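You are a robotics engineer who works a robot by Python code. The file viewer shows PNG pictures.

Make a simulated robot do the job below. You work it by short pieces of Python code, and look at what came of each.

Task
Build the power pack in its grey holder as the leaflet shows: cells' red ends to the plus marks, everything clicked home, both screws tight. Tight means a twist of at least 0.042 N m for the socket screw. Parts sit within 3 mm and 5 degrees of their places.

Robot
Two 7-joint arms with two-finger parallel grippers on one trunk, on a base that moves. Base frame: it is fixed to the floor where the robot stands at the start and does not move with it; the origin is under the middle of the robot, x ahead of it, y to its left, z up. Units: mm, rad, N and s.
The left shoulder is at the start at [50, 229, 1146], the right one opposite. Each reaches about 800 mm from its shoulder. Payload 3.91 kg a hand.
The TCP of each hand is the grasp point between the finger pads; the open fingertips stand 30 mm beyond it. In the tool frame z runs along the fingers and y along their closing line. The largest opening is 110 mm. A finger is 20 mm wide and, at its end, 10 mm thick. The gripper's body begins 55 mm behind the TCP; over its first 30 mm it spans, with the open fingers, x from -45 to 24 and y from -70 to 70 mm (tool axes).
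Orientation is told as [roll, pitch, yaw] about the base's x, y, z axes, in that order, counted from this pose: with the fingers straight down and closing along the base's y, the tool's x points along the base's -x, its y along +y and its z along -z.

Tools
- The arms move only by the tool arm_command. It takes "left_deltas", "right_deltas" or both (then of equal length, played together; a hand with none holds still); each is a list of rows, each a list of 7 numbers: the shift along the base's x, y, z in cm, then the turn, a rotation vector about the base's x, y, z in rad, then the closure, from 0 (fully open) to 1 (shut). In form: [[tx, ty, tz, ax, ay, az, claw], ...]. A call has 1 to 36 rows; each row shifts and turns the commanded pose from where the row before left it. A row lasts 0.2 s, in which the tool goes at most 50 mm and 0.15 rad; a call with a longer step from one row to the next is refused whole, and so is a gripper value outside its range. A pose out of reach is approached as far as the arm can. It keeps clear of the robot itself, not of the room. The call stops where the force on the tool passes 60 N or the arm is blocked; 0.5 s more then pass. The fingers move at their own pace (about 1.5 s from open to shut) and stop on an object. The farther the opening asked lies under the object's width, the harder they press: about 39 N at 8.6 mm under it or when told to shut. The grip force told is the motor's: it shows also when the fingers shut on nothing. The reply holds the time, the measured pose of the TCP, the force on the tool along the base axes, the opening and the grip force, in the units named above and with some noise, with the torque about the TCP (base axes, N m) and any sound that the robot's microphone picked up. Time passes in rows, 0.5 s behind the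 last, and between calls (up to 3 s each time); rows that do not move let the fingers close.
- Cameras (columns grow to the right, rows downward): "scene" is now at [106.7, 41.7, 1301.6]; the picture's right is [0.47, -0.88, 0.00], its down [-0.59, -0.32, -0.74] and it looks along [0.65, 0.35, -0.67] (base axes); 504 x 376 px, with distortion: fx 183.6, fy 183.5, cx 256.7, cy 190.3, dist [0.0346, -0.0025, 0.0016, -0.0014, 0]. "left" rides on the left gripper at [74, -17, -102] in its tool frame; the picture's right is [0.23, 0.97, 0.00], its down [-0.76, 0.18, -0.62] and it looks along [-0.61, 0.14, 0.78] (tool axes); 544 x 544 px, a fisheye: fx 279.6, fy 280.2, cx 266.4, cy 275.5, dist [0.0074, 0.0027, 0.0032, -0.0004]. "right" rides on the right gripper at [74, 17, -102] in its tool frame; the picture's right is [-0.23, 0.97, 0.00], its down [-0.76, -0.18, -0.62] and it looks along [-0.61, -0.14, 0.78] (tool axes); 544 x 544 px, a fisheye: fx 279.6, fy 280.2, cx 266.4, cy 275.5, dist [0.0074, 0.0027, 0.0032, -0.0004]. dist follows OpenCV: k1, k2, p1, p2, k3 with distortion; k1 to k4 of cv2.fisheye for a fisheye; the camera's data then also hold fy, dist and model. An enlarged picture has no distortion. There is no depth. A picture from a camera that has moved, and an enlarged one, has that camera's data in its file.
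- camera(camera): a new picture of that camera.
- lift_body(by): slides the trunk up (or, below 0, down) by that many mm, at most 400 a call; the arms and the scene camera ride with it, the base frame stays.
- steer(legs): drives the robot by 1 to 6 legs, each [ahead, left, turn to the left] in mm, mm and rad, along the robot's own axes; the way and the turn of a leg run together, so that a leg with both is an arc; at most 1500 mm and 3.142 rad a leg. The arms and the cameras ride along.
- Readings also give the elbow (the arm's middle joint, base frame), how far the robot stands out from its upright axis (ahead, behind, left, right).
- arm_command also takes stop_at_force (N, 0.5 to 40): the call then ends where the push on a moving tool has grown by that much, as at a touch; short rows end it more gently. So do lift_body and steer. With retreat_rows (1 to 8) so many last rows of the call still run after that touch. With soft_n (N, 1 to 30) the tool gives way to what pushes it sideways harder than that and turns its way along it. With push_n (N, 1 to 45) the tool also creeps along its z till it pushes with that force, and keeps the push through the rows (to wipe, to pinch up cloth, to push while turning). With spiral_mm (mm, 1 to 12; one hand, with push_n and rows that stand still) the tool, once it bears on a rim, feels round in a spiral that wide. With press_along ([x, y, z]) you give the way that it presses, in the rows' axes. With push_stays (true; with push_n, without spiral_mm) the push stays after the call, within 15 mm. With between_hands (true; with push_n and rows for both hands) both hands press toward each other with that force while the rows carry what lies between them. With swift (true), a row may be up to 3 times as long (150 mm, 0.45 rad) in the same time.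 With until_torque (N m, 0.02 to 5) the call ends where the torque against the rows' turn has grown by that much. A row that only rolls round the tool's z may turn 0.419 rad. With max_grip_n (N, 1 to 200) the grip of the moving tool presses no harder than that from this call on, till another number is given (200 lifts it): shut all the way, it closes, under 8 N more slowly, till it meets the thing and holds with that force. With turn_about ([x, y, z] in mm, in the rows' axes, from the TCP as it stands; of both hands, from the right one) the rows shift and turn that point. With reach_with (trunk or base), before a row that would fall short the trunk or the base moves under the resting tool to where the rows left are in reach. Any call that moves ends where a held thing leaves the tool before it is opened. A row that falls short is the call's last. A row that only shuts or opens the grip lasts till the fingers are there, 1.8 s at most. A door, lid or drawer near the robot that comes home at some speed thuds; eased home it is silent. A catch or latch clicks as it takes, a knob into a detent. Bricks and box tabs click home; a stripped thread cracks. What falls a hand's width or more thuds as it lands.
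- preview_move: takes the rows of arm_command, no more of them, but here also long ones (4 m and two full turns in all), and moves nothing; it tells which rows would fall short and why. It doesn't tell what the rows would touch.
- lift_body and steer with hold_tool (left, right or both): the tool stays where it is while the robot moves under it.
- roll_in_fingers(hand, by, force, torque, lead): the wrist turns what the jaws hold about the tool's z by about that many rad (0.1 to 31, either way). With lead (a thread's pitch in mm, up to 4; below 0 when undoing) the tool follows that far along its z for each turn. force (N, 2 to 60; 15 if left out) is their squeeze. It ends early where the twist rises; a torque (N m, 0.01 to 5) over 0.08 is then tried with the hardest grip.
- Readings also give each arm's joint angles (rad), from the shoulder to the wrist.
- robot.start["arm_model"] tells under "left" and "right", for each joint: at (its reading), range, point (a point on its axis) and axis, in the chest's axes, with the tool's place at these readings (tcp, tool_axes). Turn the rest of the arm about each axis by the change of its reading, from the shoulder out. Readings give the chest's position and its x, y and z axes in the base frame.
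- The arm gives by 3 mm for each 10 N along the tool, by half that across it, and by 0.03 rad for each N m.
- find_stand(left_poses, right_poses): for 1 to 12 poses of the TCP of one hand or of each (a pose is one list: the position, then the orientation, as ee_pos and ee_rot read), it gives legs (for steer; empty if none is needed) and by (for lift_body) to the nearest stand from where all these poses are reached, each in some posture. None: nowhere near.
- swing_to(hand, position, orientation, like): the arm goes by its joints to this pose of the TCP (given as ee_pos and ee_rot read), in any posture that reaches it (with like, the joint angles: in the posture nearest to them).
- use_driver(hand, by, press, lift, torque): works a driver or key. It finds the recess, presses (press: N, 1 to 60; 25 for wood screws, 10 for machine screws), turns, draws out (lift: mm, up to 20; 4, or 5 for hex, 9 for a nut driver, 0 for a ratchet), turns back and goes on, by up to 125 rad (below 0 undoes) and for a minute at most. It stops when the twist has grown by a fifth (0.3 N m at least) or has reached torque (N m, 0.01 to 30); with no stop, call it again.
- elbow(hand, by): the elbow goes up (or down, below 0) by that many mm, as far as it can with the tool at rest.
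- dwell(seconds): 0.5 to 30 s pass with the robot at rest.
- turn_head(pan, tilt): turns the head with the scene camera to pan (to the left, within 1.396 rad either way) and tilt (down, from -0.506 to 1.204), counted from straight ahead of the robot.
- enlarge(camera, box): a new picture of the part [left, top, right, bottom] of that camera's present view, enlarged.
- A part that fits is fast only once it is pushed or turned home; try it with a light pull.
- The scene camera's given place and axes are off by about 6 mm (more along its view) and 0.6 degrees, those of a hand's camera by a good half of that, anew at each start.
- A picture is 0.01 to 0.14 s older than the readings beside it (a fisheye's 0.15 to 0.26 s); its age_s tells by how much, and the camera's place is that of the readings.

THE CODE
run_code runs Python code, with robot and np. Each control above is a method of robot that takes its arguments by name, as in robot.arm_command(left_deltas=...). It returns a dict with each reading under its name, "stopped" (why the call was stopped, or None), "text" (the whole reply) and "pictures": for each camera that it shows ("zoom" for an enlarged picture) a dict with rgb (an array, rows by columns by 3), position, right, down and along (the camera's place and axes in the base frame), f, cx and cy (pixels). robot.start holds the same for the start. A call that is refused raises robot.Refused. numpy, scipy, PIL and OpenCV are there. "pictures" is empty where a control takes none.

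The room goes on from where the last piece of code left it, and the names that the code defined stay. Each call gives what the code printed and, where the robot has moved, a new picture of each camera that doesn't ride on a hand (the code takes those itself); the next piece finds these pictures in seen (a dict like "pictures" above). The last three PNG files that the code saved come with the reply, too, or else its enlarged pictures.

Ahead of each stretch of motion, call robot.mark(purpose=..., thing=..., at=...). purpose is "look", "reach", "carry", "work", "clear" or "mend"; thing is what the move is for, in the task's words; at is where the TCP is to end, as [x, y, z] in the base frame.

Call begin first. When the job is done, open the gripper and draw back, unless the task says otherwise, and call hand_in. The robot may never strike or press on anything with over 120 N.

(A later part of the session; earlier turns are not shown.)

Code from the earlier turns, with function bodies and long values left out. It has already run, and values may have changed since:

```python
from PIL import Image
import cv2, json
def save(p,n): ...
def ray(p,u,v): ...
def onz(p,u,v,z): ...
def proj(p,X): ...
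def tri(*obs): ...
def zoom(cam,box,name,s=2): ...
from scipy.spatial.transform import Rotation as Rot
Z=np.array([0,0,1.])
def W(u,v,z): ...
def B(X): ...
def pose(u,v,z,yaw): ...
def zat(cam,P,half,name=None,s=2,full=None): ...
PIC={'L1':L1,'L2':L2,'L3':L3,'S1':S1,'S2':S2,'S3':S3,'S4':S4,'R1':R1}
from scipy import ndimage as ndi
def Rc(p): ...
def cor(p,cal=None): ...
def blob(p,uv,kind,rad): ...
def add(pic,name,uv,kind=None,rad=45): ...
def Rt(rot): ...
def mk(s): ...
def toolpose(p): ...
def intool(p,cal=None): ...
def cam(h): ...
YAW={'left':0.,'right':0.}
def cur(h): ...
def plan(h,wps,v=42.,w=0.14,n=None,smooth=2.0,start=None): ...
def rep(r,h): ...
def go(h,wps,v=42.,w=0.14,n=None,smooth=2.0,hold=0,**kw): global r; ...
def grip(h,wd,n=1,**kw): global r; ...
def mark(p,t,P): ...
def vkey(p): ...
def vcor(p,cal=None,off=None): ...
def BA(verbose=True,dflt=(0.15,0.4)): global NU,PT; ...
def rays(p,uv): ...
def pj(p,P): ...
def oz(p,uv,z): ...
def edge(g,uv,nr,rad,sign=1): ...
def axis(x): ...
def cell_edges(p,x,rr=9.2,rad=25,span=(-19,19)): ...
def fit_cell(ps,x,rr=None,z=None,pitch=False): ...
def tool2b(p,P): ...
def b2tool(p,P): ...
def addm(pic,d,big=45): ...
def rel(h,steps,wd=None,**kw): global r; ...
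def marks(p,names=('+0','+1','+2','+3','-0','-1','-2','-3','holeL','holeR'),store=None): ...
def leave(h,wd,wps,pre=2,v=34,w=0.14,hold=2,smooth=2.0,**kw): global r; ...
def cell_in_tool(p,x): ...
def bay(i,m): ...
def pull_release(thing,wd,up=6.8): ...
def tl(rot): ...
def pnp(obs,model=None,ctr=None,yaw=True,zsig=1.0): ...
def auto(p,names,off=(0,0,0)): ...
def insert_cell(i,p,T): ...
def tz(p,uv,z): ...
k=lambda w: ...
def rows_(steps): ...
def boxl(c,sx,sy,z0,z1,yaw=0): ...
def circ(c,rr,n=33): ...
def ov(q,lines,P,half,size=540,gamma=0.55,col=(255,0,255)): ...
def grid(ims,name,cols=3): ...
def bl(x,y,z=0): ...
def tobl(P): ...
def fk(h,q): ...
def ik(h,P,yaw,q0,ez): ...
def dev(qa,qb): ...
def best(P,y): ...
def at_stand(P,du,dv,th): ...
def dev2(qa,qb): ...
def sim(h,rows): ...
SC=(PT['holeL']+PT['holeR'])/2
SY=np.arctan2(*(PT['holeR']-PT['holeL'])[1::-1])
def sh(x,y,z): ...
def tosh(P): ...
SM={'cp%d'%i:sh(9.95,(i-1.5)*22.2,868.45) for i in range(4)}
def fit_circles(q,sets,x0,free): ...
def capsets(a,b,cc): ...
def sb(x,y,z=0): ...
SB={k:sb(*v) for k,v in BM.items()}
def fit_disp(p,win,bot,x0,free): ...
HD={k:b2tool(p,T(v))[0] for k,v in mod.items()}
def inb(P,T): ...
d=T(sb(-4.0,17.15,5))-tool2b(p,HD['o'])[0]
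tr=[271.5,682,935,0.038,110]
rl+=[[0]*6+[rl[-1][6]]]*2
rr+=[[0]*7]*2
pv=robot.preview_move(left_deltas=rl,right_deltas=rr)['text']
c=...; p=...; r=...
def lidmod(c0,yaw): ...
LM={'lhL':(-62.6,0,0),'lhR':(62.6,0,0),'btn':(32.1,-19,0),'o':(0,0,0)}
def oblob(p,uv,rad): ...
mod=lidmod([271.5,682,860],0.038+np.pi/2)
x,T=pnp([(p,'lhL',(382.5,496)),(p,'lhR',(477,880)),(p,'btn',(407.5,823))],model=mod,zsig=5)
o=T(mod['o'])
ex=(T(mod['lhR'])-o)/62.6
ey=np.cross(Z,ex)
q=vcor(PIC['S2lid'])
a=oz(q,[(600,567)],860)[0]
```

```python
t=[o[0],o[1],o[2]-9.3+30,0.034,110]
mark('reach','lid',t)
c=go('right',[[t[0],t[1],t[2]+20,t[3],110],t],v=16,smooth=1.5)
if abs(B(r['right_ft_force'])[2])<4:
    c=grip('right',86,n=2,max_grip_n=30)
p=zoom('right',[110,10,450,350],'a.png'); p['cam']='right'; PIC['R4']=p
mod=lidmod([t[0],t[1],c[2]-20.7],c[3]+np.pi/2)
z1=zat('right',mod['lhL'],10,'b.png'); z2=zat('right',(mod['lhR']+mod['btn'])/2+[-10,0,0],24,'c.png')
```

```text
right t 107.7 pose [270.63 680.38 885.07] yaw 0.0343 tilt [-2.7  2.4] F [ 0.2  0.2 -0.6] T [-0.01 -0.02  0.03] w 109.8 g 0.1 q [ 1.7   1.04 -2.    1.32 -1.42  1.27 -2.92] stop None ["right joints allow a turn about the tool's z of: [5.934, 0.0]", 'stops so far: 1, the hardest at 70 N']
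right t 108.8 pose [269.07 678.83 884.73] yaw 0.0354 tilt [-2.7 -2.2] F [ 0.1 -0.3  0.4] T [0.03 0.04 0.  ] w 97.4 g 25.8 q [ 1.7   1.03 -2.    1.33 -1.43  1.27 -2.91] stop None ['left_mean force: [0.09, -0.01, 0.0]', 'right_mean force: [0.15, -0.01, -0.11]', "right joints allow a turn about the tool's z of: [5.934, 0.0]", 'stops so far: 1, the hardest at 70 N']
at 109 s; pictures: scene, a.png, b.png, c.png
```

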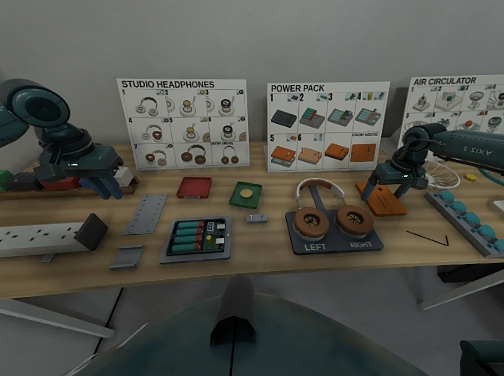

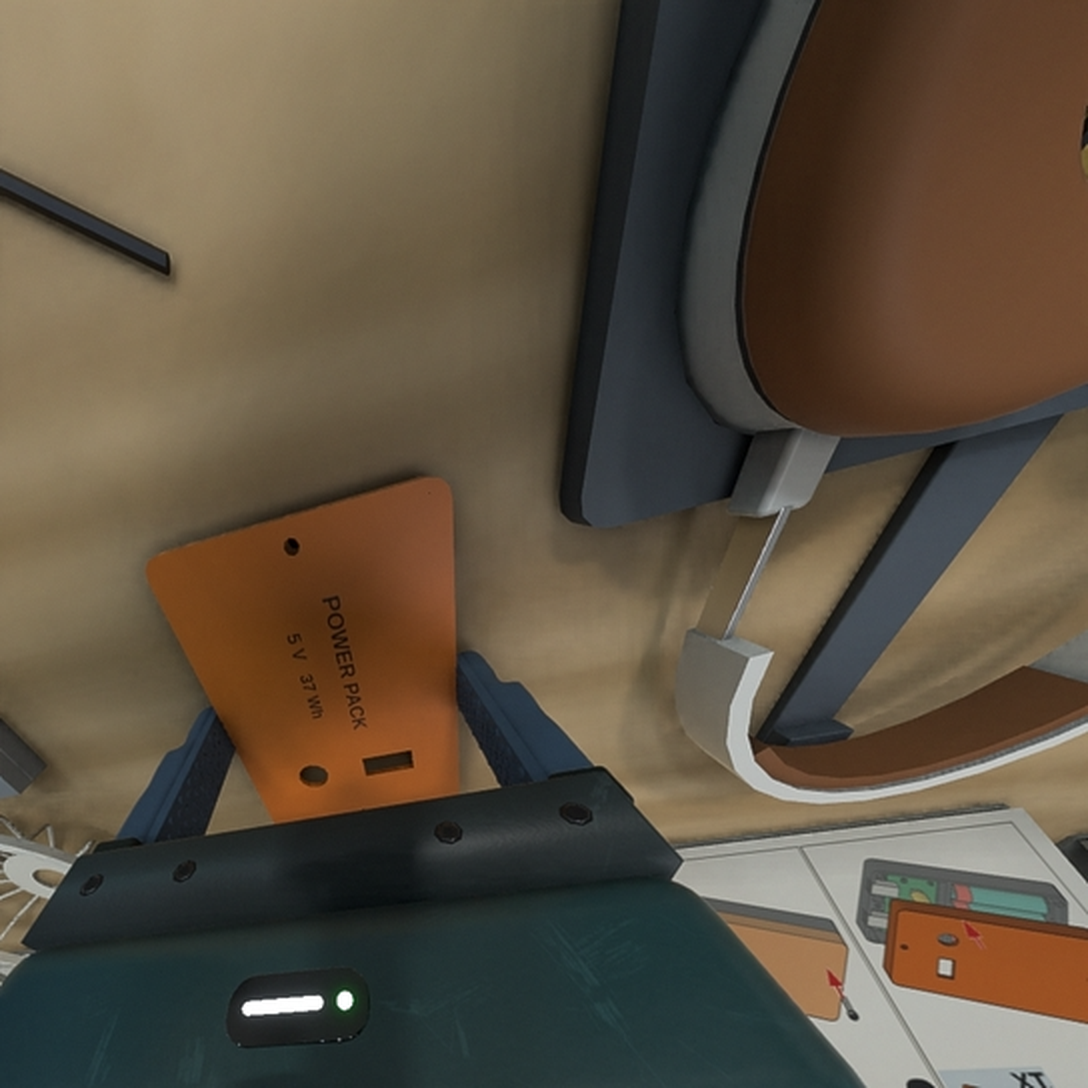

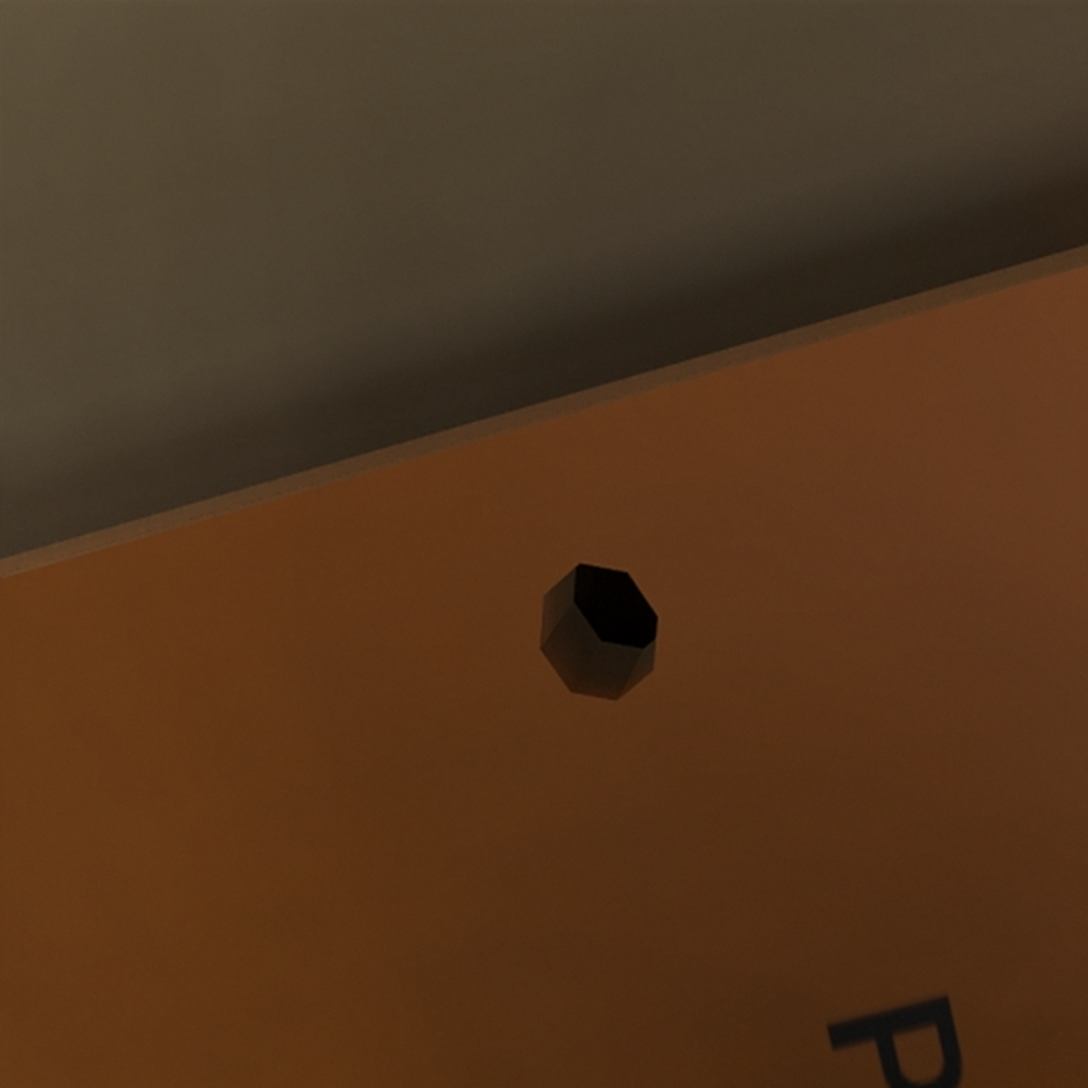

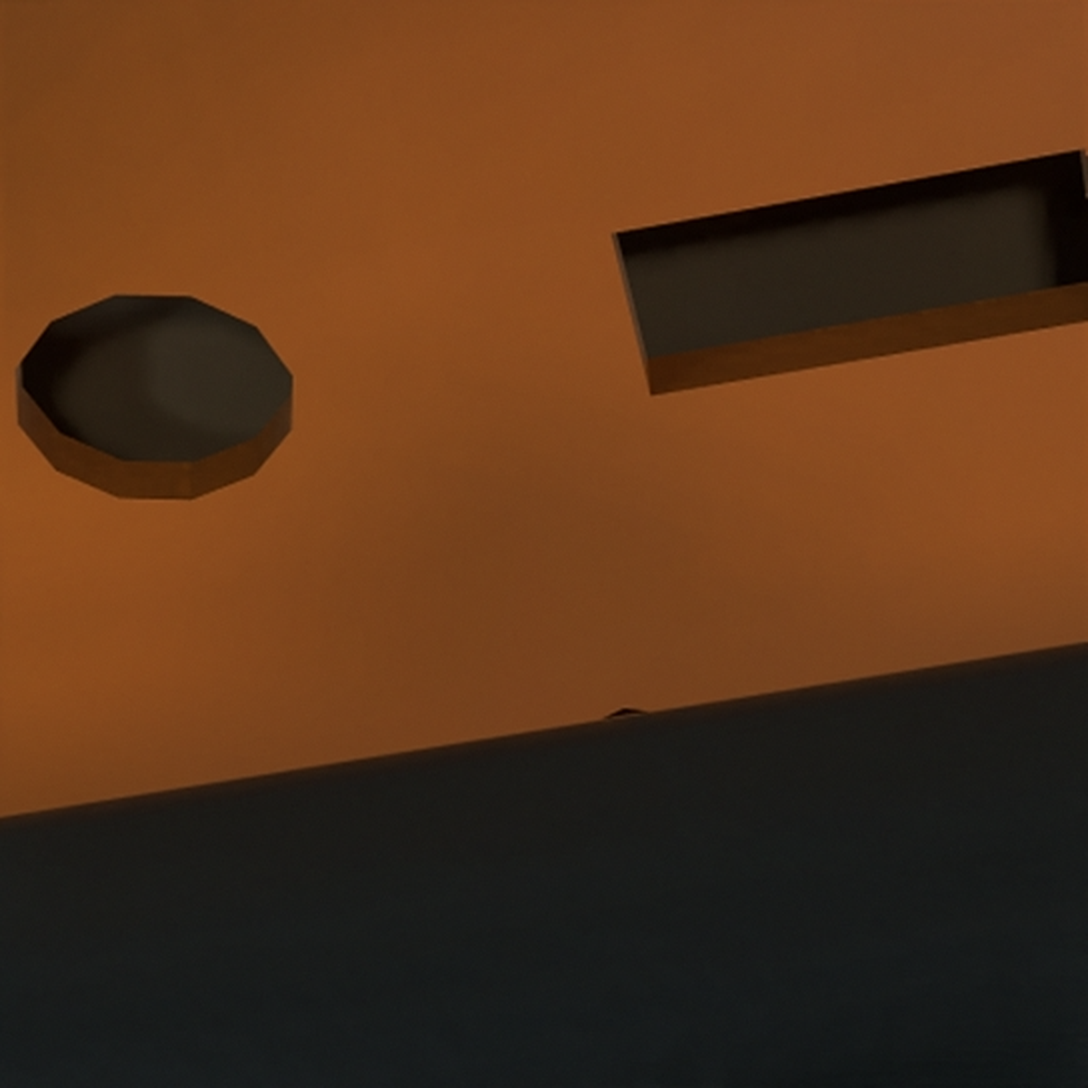

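```python
LM.update(w0=(26.85,5.75,0),w1=(26.85,28.25,0),w3=(37.35,5.75,0),w2=(37.35,28.25,0))
mod=lidmod([t[0],t[1],c[2]-20.7],c[3]+np.pi/2)
x,T=pnp([(z1,'lhL',(599,632)),(z2,'btn',(155,397)),(z2,'w0',(611,233)),(z2,'w1',(1084,150)),(z2,'w3',(651,395))],model=mod,zsig=5)
HL={k:b2tool(p,T(v))[0] for k,v in mod.items()}; print(HL)
t=sh(22+HL['o'][0],0,935); t=[*t,SY-np.pi/2,86]
wps=[[c[0]-3,c[1],935,c[3]-0.01,86],[c[0]-35,c[1]-8,995,c[3]-.15,86],[-150,565,995,t[3]+.1,86],t]
rows,_=plan('right',wps+[[*sh(0,0,925),t[3],86],[*sh(0,0,893),t[3],86]],v=40,w=0.145); pv=robot.preview_move(right_deltas=rows)['text']; print(len(rows),pv)
if pv.startswith('every'):
    mark('carry','lid',sh(0,0,902))
    c=go('right',wps,v=40,w=0.145,hold=2)
    p=zoom('right',[150,10,430,290],'a.png'); p['cam']='right'; PIC['R5']=p
    pl_=zat('left',(-310,548,880),66,'b.png')
    s=zat('scene',(-293,545,875),70,'c.png')
```

```text
pnp [-0.41 -0.86 -1.02 -2.97] +- [0.05 0.04 0.09 0.78] {'lhL': [-0.2, -0.1], 'btn': [-0.8, -0.4], 'w0': [4.0, 0.8], 'w1': [-5.5, 1.6], 'w3': [2.0, -5.3]}
{'lhL': array([61.537,  0.274, 21.892]), 'lhR': array([-63.662,  -0.098,  21.548]), 'btn': array([-33.106, -19.007,  21.673]), 'o': array([-1.063,  0.088, 21.72 ]), 'w0': array([-27.93 ,   5.758,  21.634]), 'w1': array([-27.996,  28.258,  21.586]), 'w3': array([-38.429,   5.727,  21.605]), 'w2': array([-38.496,  28.227,  21.557])}
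20 every row is in reach
right t 113.1 pose [-272.17  549.08  934.65] yaw -1.5279 tilt [-0.9 -0.5] F [-0.2 -0.  -0.5] T [-0.02  0.01  0.  ] w 97.4 g 26.1 q [ 1.84 -0.13 -1.93  1.5  -1.25  1.21 -0.09] stop None ['left_mean force: [0.09, -0.26, -0.28]', 'right_mean force: [-0.04, 0.6, -0.63]', "right joints allow a turn about the tool's z of: [3.316, -2.967]", 'stops so far: 1, the hardest at 70 N']
at 113 s; pictures: scene, a.png, b.png, c.png
```

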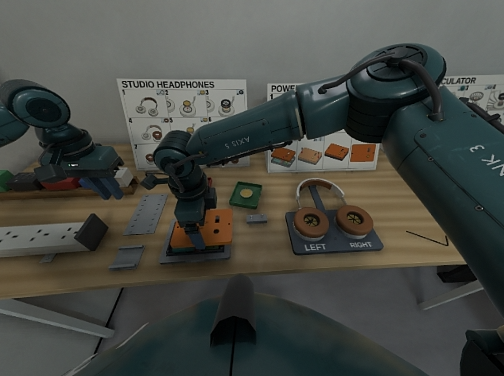

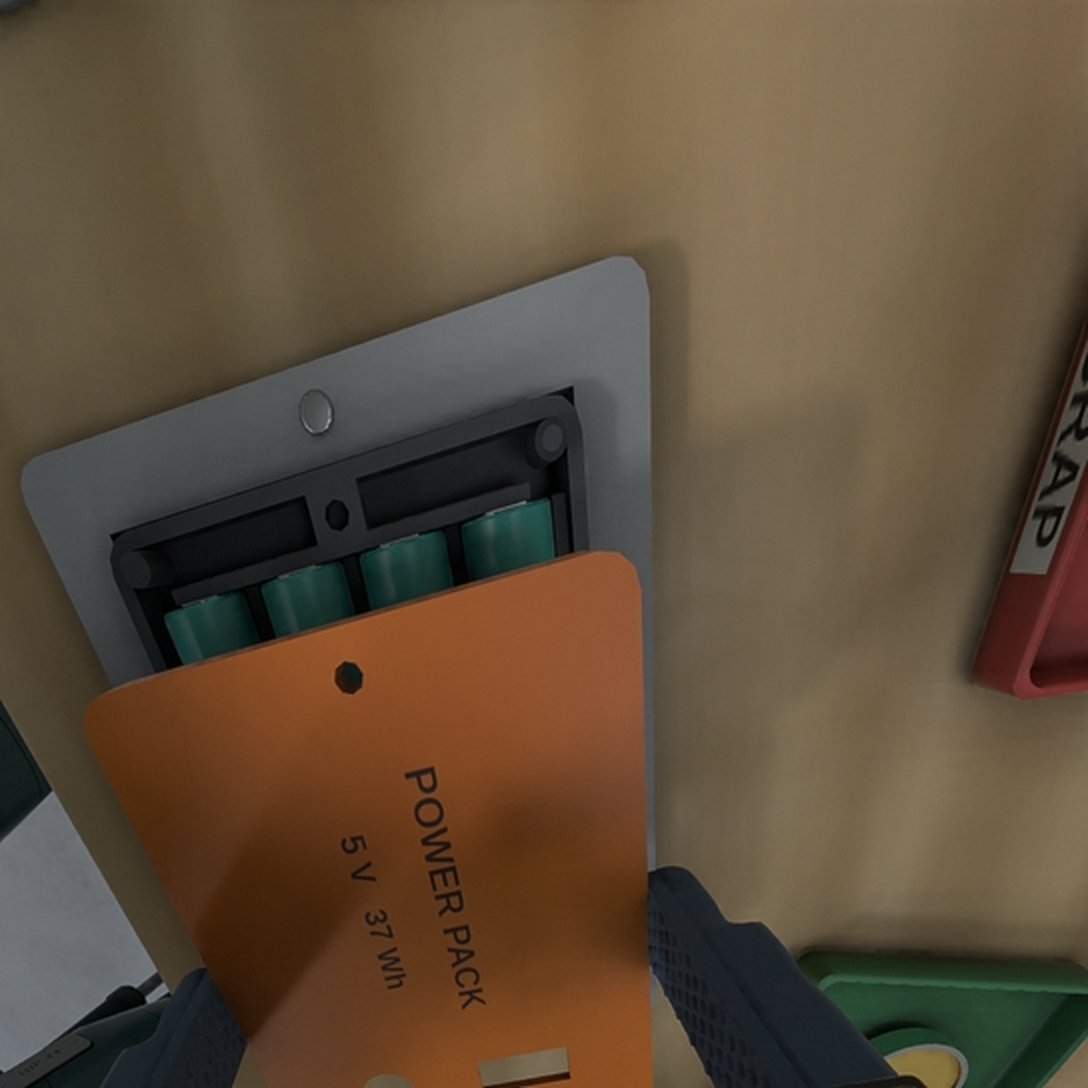

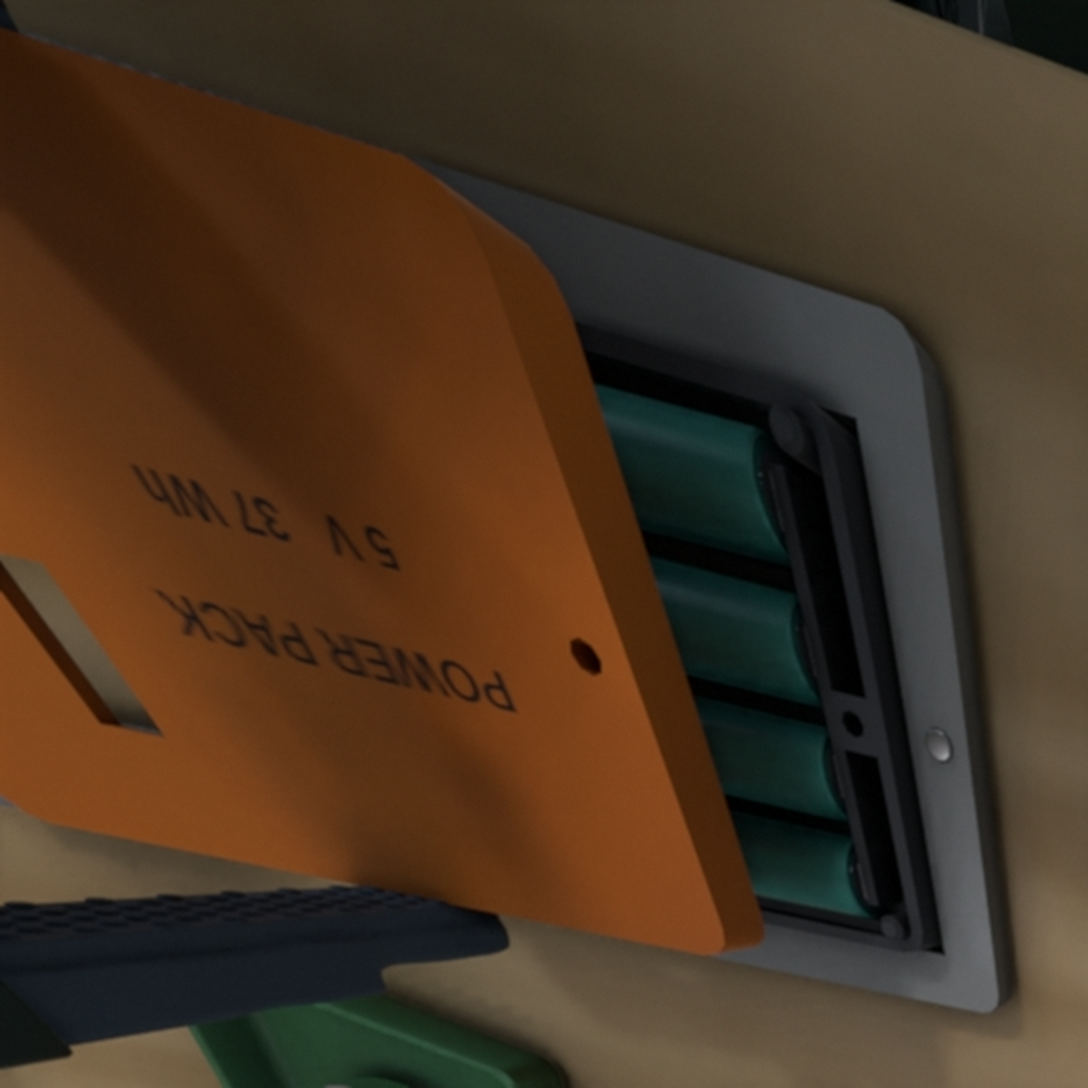

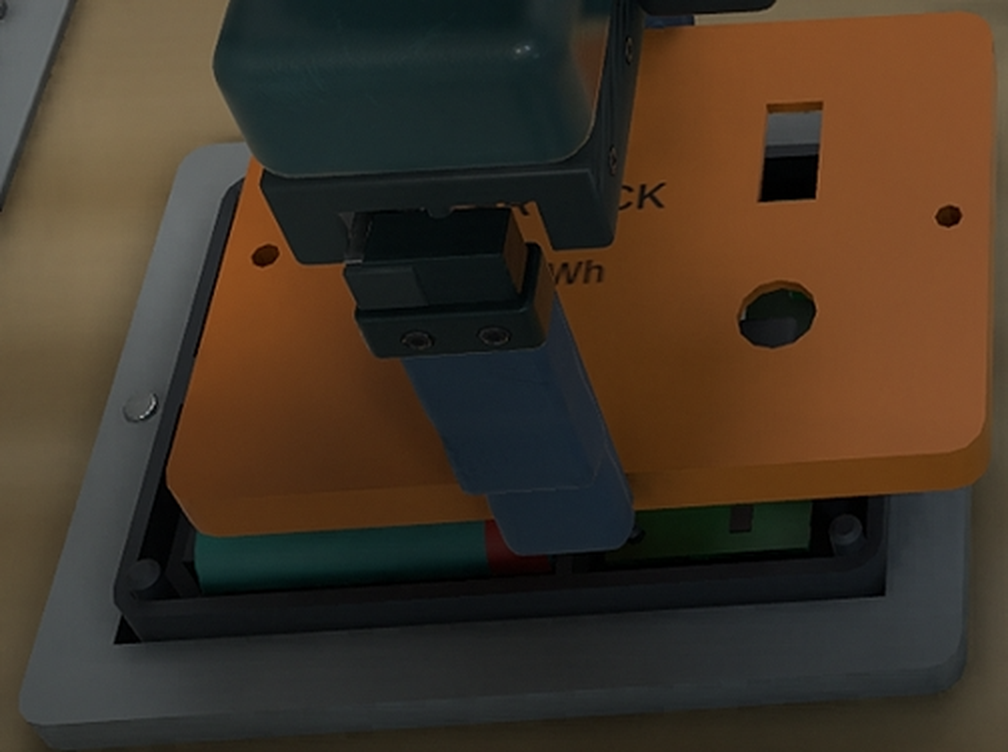

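```python
x,T=pnp([(p,'postNL',(135,572)),(p,'postFL',(551,440)),(p,'holeL',blob(p,(337,515),'dark',24))],model=SM,zsig=5)
print(pj(cor(p),tool2b(p,HL['lhL'])),pj(cor(p),tool2b(p,HL['w0'])),'seen (349,677.5) (478,1062)')
dL=T(SM['holeL'])-tool2b(p,HL['lhL'])[0]; dR=T(SM['holeR'])-tool2b(p,HL['lhR'])[0]; print(dL,dR)
q=PIC['S6shell']; xs,Ts=pnp([(q,'holeL',blob(q,(194,357),'dark',22)),(q,'holeR',blob(q,(827,320),'dark',22)),(q,'postNL',(128,548)),(q,'postNR',(818,505)),(q,'postFR',(841,134)),(q,'postFL',(232,175))],model=SM,ctr=sh(0,0,869),zsig=.3)
xl,Tl=pnp([(s,'lhL',(265,255)),(s,'lhR',(948,216)),(s,'btn',(777,314.5))],model=lidmod(sh(22,0,913),SY),ctr=sh(22,0,913),zsig=3)
xs2,_=pnp([(s,'postNL',(142,573)),(s,'postNR',(846,527))],model=SM,ctr=sh(0,0,869),zsig=.3)
print('lid yaw',c[3]+np.pi/2-0.003-SY)
```

```text
pnp [-0.07  0.31  2.57  3.62] +- [0.11 0.12 0.54 2.7 ] {'postNL': [0.1, -0.4], 'postFL': [-0.0, -0.3], 'holeL': [-0.1, 1.0]}
[[349.029 677.448]] [[ 477.114 1062.583]] seen (349,677.5) (478,1062)
[-22.826  -0.505 -41.158] [-22.83   -0.395 -41.555]
pnp [ 0.81 -0.66 -0.09  3.63] +- [0.12 0.19 0.28 1.49] {'holeL': [-0.2, 0.1], 'holeR': [0.2, -0.0], 'postNL': [-0.0, 0.5], 'postNR': [0.2, -0.6], 'postFR': [0.3, 2.0], 'postFL': [-0.6, -5.8]}
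pnp [ 1.62 -1.31 -1.71  4.3 ] +- [0.29 0.57 0.86 2.49] {'lhL': [-0.0, 0.2], 'lhR': [0.6, 0.4], 'btn': [-0.5, -0.7]}
pnp [ 0.92 -0.53  0.12  5.78] +- [0.28 0.22 0.33 2.23] {'postNL': [1.1, 0.2], 'postNR': [-1.2, -0.0]}
lid yaw 0.0027169443481879427
at 113 s; pictures: none, as the robot has not moved
```

```python
mark('carry','lid',sh(0,0,902))
c=rel('right',[(-5,-.1,-2),(-10,-.2,-5),(-6,-.1,-6),(-1.8,0,-5),(0,0,-3),(0,0,-1.2),(0,0,0),(0,0,0)])
p=zoom('right',[150,10,430,290],'a.png'); p['cam']='right'; PIC['R6']=p
pl_=zat('left',(-310,548,880),66,'b.png')
s=zat('scene',(-293,545,875),70,'c.png')
```

```text
right t 114.8 pose [-294.84  548.38  912.5 ] yaw -1.5262 tilt [0.5 1.2] F [-0.4  0.2 -1. ] T [ 0.01 -0.   -0.02] w 97.4 g 26.3 q [ 1.79 -0.21 -1.95  1.4  -1.27  1.2  -0.1 ] stop None ['left_mean force: [-0.12, -0.57, 0.09]', 'right_mean force: [-0.02, -0.07, -0.09]', "right joints allow a turn about the tool's z of: [3.142, -2.793]", 'stops so far: 1, the hardest at 70 N']
at 115 s; pictures: scene, a.png, b.png, c.png
```

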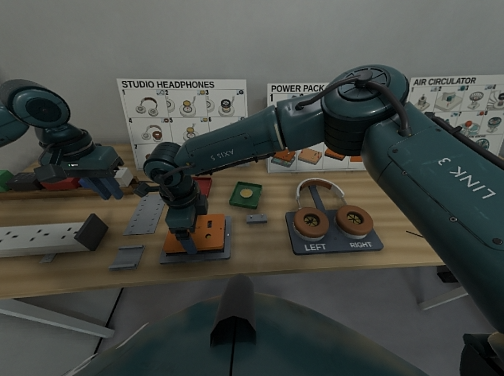

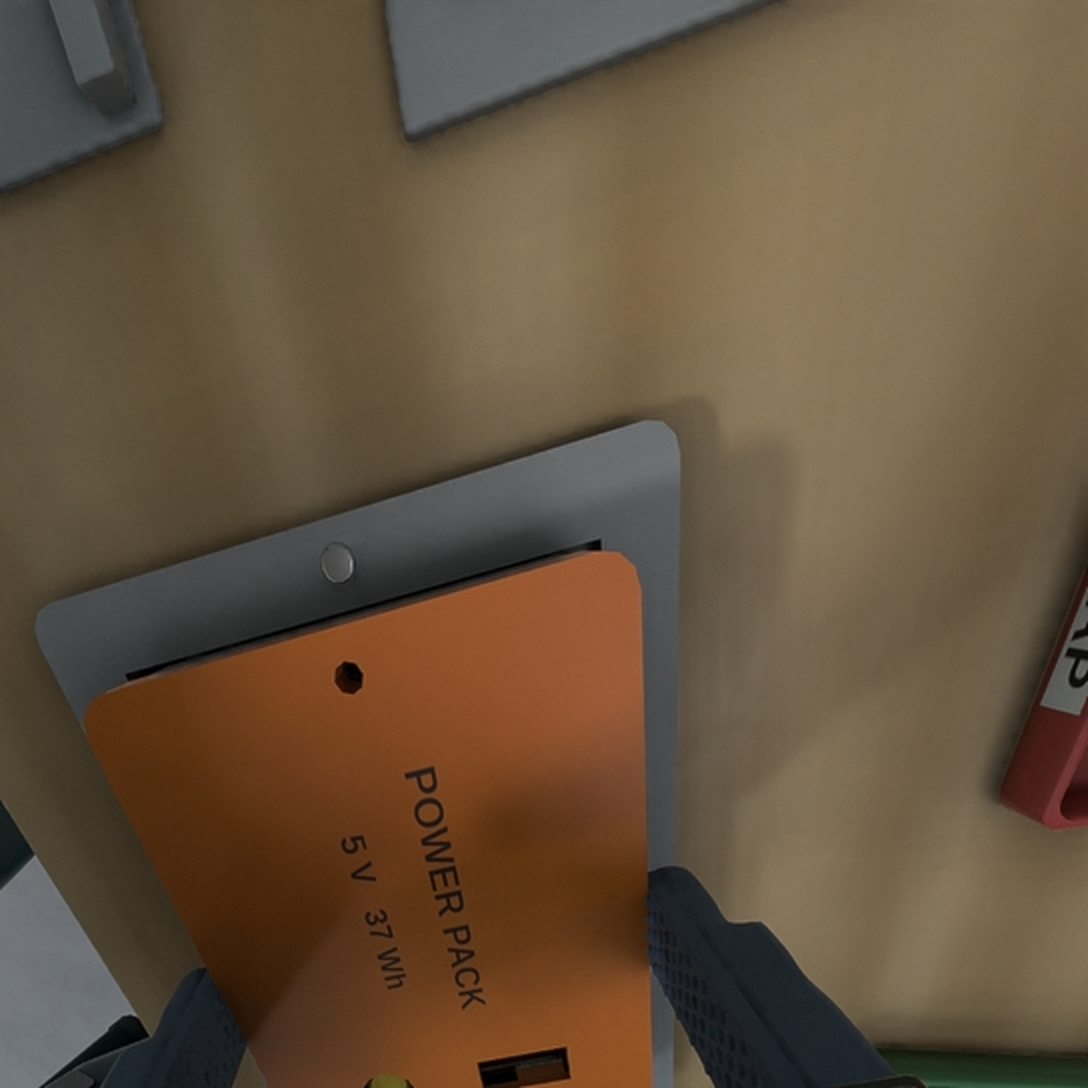

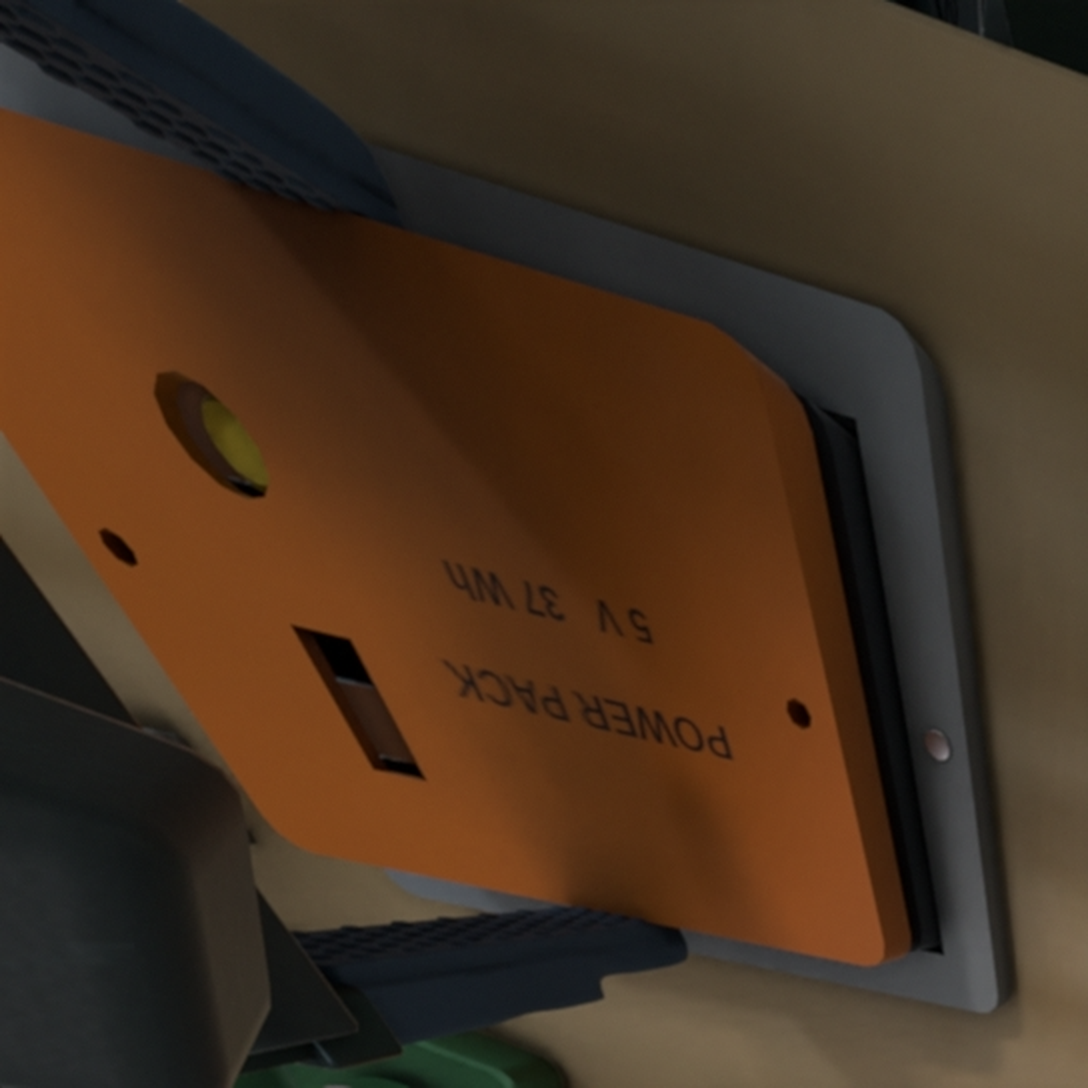

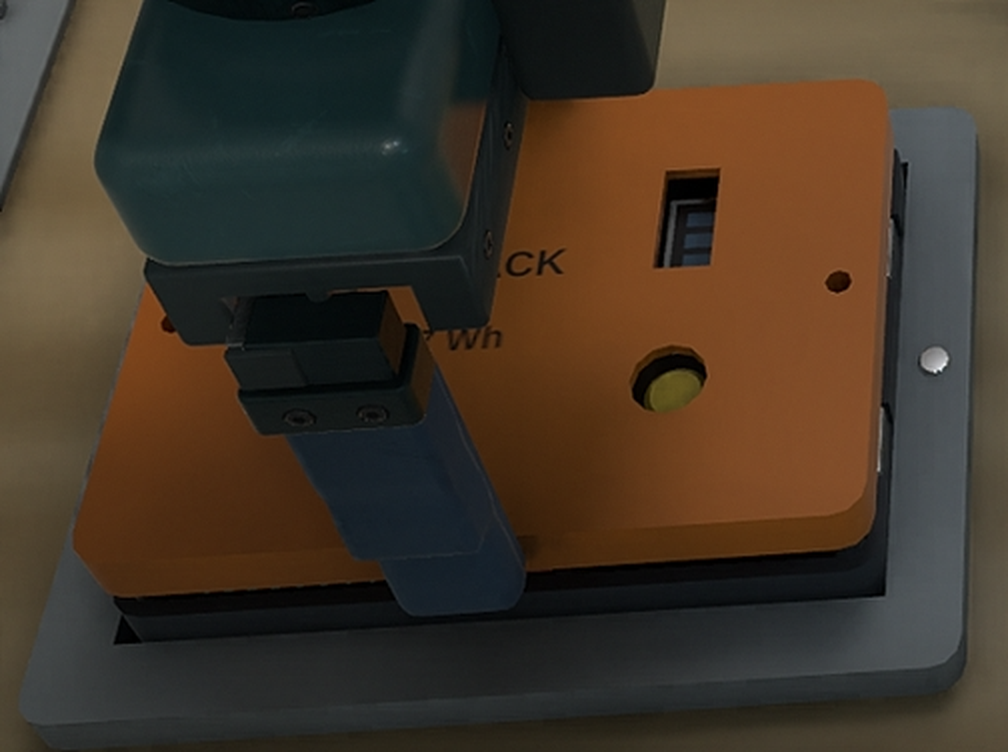

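```python
q5=cor(PIC['R5']); zo=x[2]
HM={'hs':oz(q5,[(315.5,412)],860.7+zo)[0],'k1':oz(q5,[(110,536)],860+zo)[0],'k2':oz(q5,[(573,387)],860+zo)[0],'holeL':T(SM['holeL']),'holeR':T(SM['holeR'])}
x6,T6=pnp([(p,'hs',(338,563)),(p,'k1',(127,675)),(p,'k2',(601,540))],model=HM,yaw=False,zsig=2)
dL=T6(HM['holeL'])-tool2b(p,HL['lhL'])[0]; dR=T6(HM['holeR'])-tool2b(p,HL['lhR'])[0]; print(dL,dR)
d=(dL+dR)/2
if np.abs(d[:2]).max()<1.2:
    mark('work','lid',c[:3]+d+[0,0,12])
    c=rel('right',[(d[0],d[1],-.5)]+[(0,0,-1.7)]*8+[(0,0,0)]*2,stop_at_force=28)
    pl_=zat('left',(-310,548,880),66,'b.png')
    s=zat('scene',(-293,545,875),70,'c.png')
```

```text
pnp [ 0.76 -0.39 -0.7   0.  ] +- [0.09 0.12 0.45 0.1 ] {'hs': [0.3, -0.0], 'k1': [-0.3, -0.1], 'k2': [-0.0, 0.2]}
[  0.646  -0.128 -19.813] [  0.65   -0.226 -20.005]
right t 117.2 pose [-294.03  548.8   905.07] yaw -1.5278 tilt [-2.1 -0.5] F [ 0.8  0.2 14.8] T [-0.2  -0.13  0.07] w 97.4 g 26.2 q [ 1.77 -0.21 -1.96  1.39 -1.28  1.19 -0.1 ] stop None ['left_mean force: [-0.05, 0.03, 0.05]', 'right_mean force: [-0.54, -2.16, 15.23]', "right joints allow a turn about the tool's z of: [3.142, -2.793]", 'stops so far: 1, the hardest at 70 N']
at 117 s; pictures: scene, b.png, c.png
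```

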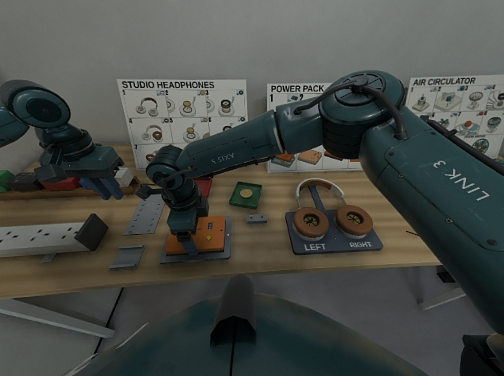

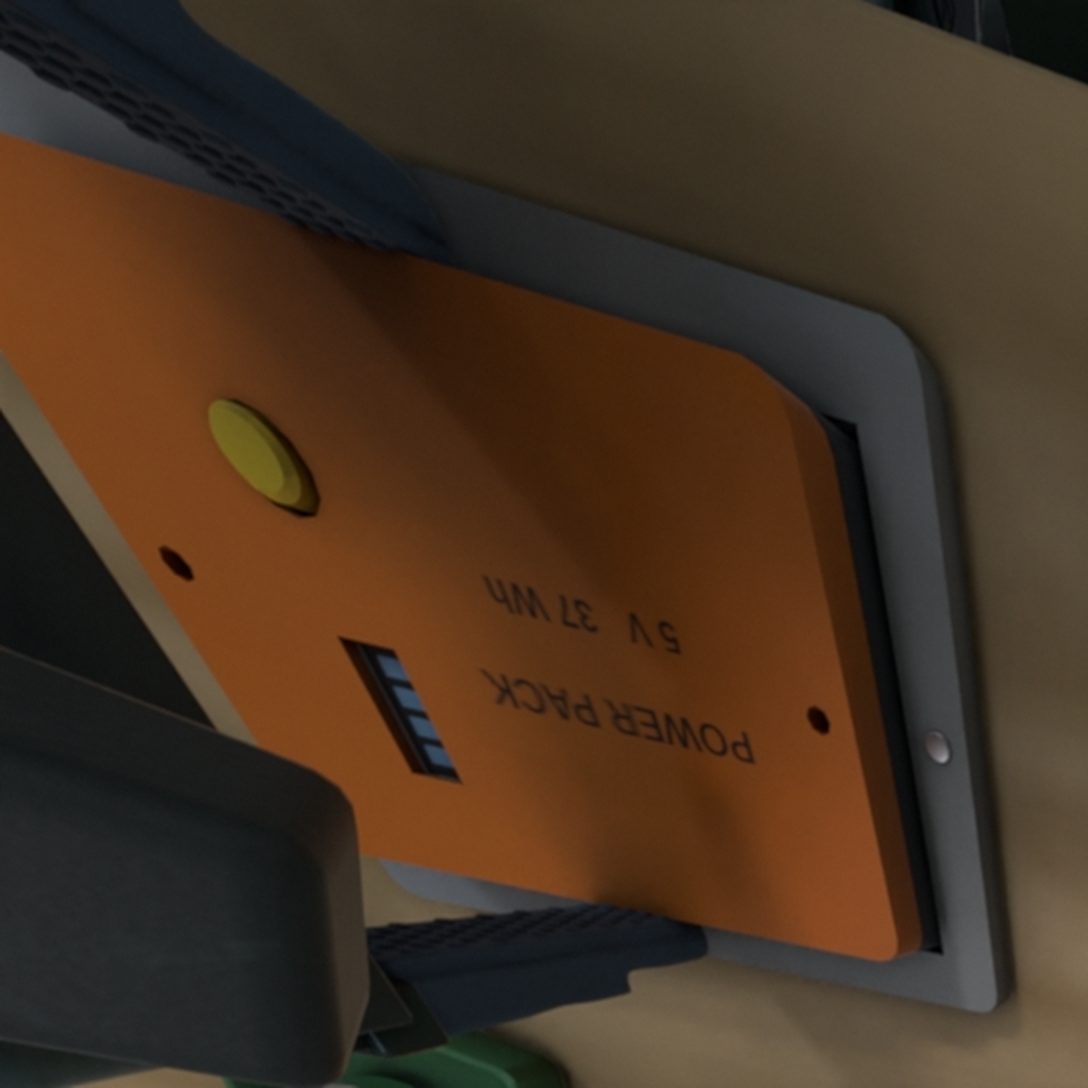

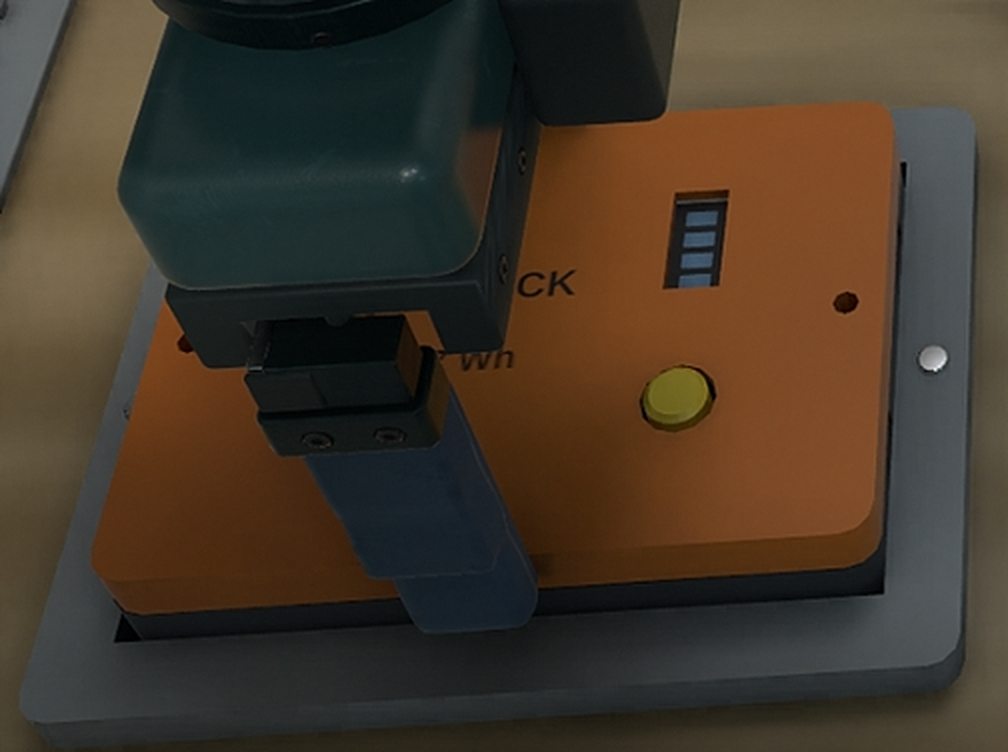

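```python
def bright(p,name,g=0.5): Image.fromarray((255*(p['rgb']/255.)**g).astype(np.uint8)).save(name)
a=zat('left',sh(-70,0,869),14); bright(a,'a.png')
b=zat('scene',sh(40,-49,869),20,s=4); 
uv=pj(cor(b),sh(45,-49,869))[0]; bb=dict(b); bb['rgb']=b['rgb'][int(uv[1])-300:int(uv[1])+200,int(uv[0])-500:int(uv[0])+450]; bright(bb,'b.png')
xl,Tl=pnp([(s,'lhR',(846,302)),(s,'btn',(678,398.5)),(s,'w0',(663,289)),(s,'w3',(720,286)),(s,'w1',(676,192)),(s,'w2',(731,190))],model=lidmod(sh(0,0,881),SY),ctr=sh(0,0,881),zsig=3)
```

```text
pnp [ 1.35 -0.82  1.83  2.57] +- [0.45 1.18 1.79 5.34] {'lhR': [0.3, 0.8], 'btn': [0.1, 0.1], 'w0': [1.4, -0.9], 'w3': [-1.5, -1.0], 'w1': [0.5, 0.9], 'w2': [-2.0, 0.0]}
at 117 s; pictures: a.png, b.png
```

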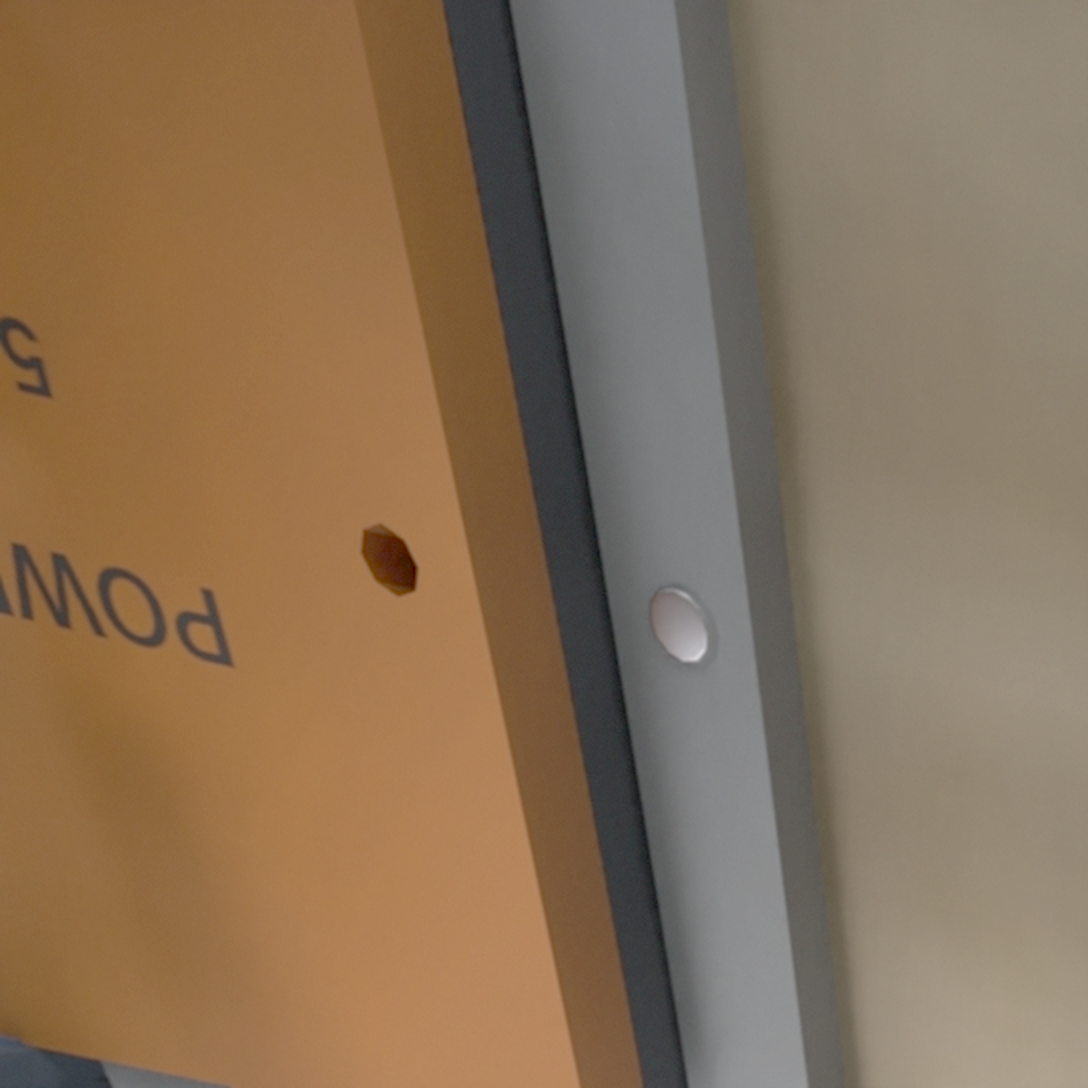

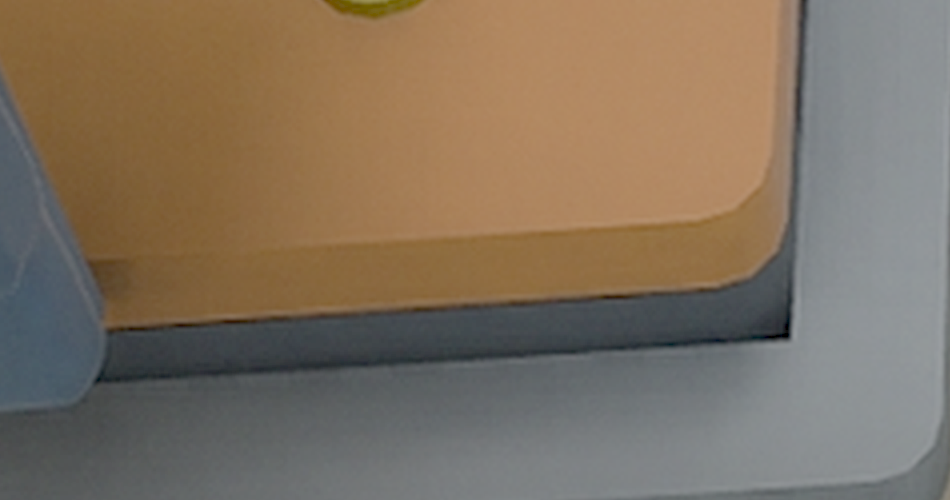

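```python
mark('work','lid',c)
c=rel('right',[(0,0,-1.5)]*5+[(0,0,0)]*2,max_grip_n=200)
a2=zat('left',sh(-70,0,869),14); bright(a2,'a.png')
```

```text
right t 118.7 pose [-294.2   548.92  904.88] yaw -1.5284 tilt [-1.8  0.6] F [ 0.3 -1.4 27.3] T [-0.17 -0.34  0.02] w 97.3 g 38.6 q [ 1.77 -0.21 -1.96  1.38 -1.28  1.19 -0.11] stop None ['left_mean force: [-0.45, -0.17, -0.12]', 'right_mean force: [-0.02, -4.06, 30.51]', "right joints allow a turn about the tool's z of: [3.142, -2.793]", 'stops so far: 1, the hardest at 70 N']
at 119 s; pictures: scene, a.png
```

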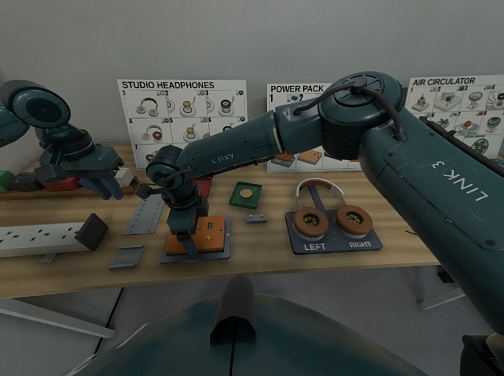

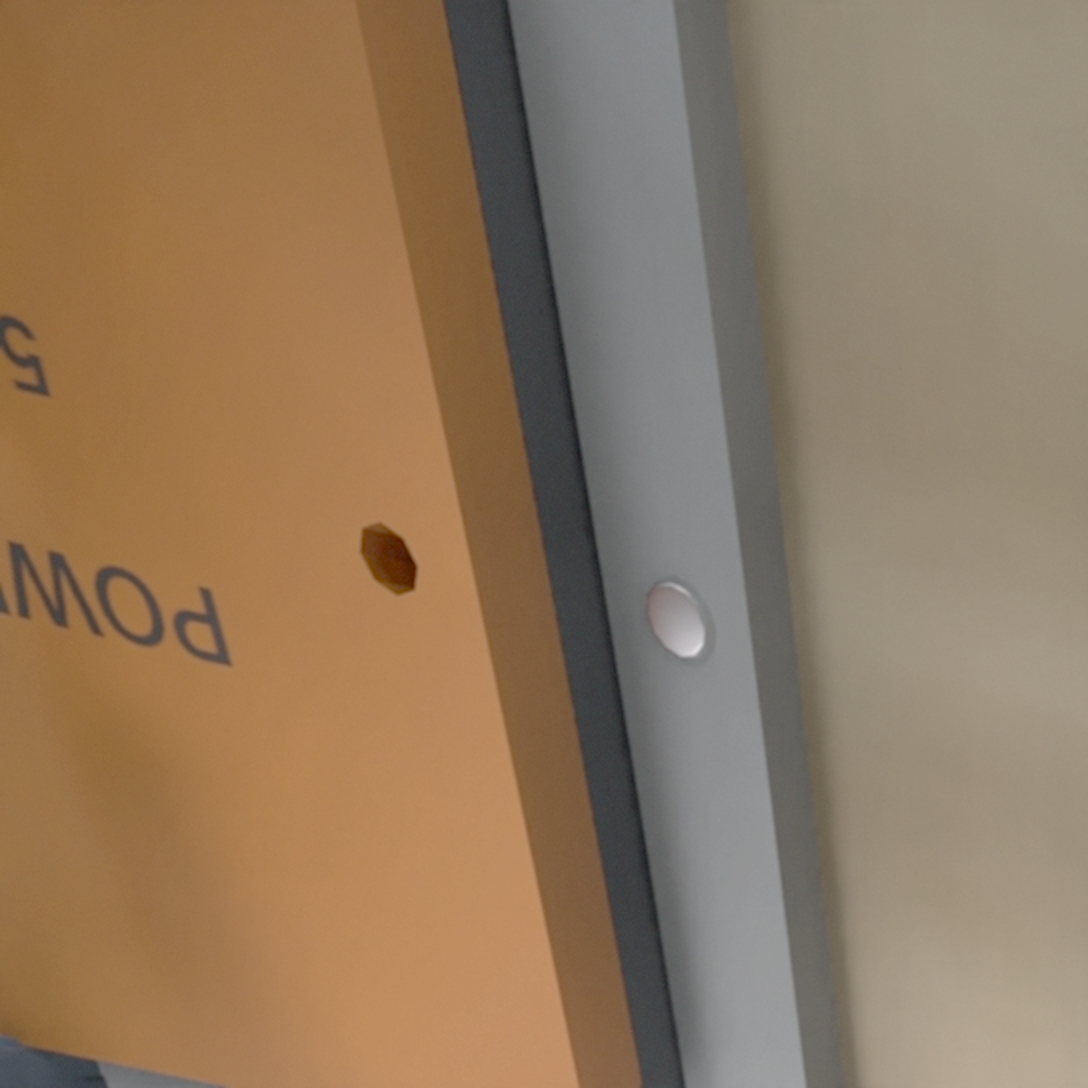

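```python
def wall(q,x0,ys=(-45,45),zs=(852,888),k=12,g=.5):
    Y,Zz=np.meshgrid(np.arange(ys[0],ys[1],1/k),np.arange(zs[1],zs[0],-1/k))
    P=SC+np.c_[np.full(Y.size,x0),Y.ravel(),Zz.ravel()]@Rot.from_rotvec([0,0,SY]).as_matrix().T
    uv=pj(q,P).reshape(*Y.shape,2).astype(np.float32)
    return cv2.remap((255*(q['rgb']/255.)**g).astype(np.uint8),uv[...,0],uv[...,1],cv2.INTER_CUBIC)
now=zat('left',(-294,548,868),66)
A=wall(cor(PIC['L20']),-70); Bn=wall(cor(now),-70)
grid([A,Bn],'a.png',1)
for im in(A,Bn):
    for cols in(slice(200,300),slice(800,900)):
        pr=im[:,cols].astype(float).mean(1); dd=np.abs(np.diff(ndi.gaussian_filter1d(pr,1.5,axis=0),axis=0)).sum(1)
        print([(round(888-(i+.5)/12,2),round(dd[i],1)) for i in range(1,len(dd)-1) if dd[i]>dd[i-1] and dd[i]>=dd[i+1] and dd[i]>3])
```

```text
[(877.46, np.float64(14.8)), (870.79, np.float64(5.2)), (862.12, np.float64(3.2)), (860.71, np.float64(11.5))]
[(887.79, np.float64(3.2)), (878.79, np.float64(3.6)), (877.54, np.float64(14.2)), (870.29, np.float64(6.1)), (860.79, np.float64(9.5))]
[(883.54, np.float64(4.4)), (870.54, np.float64(4.8)), (862.04, np.float64(3.4)), (860.38, np.float64(8.5))]
[(883.04, np.float64(7.7)), (870.04, np.float64(4.1)), (860.54, np.float64(6.3))]
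at 119 s; pictures: a.png
```

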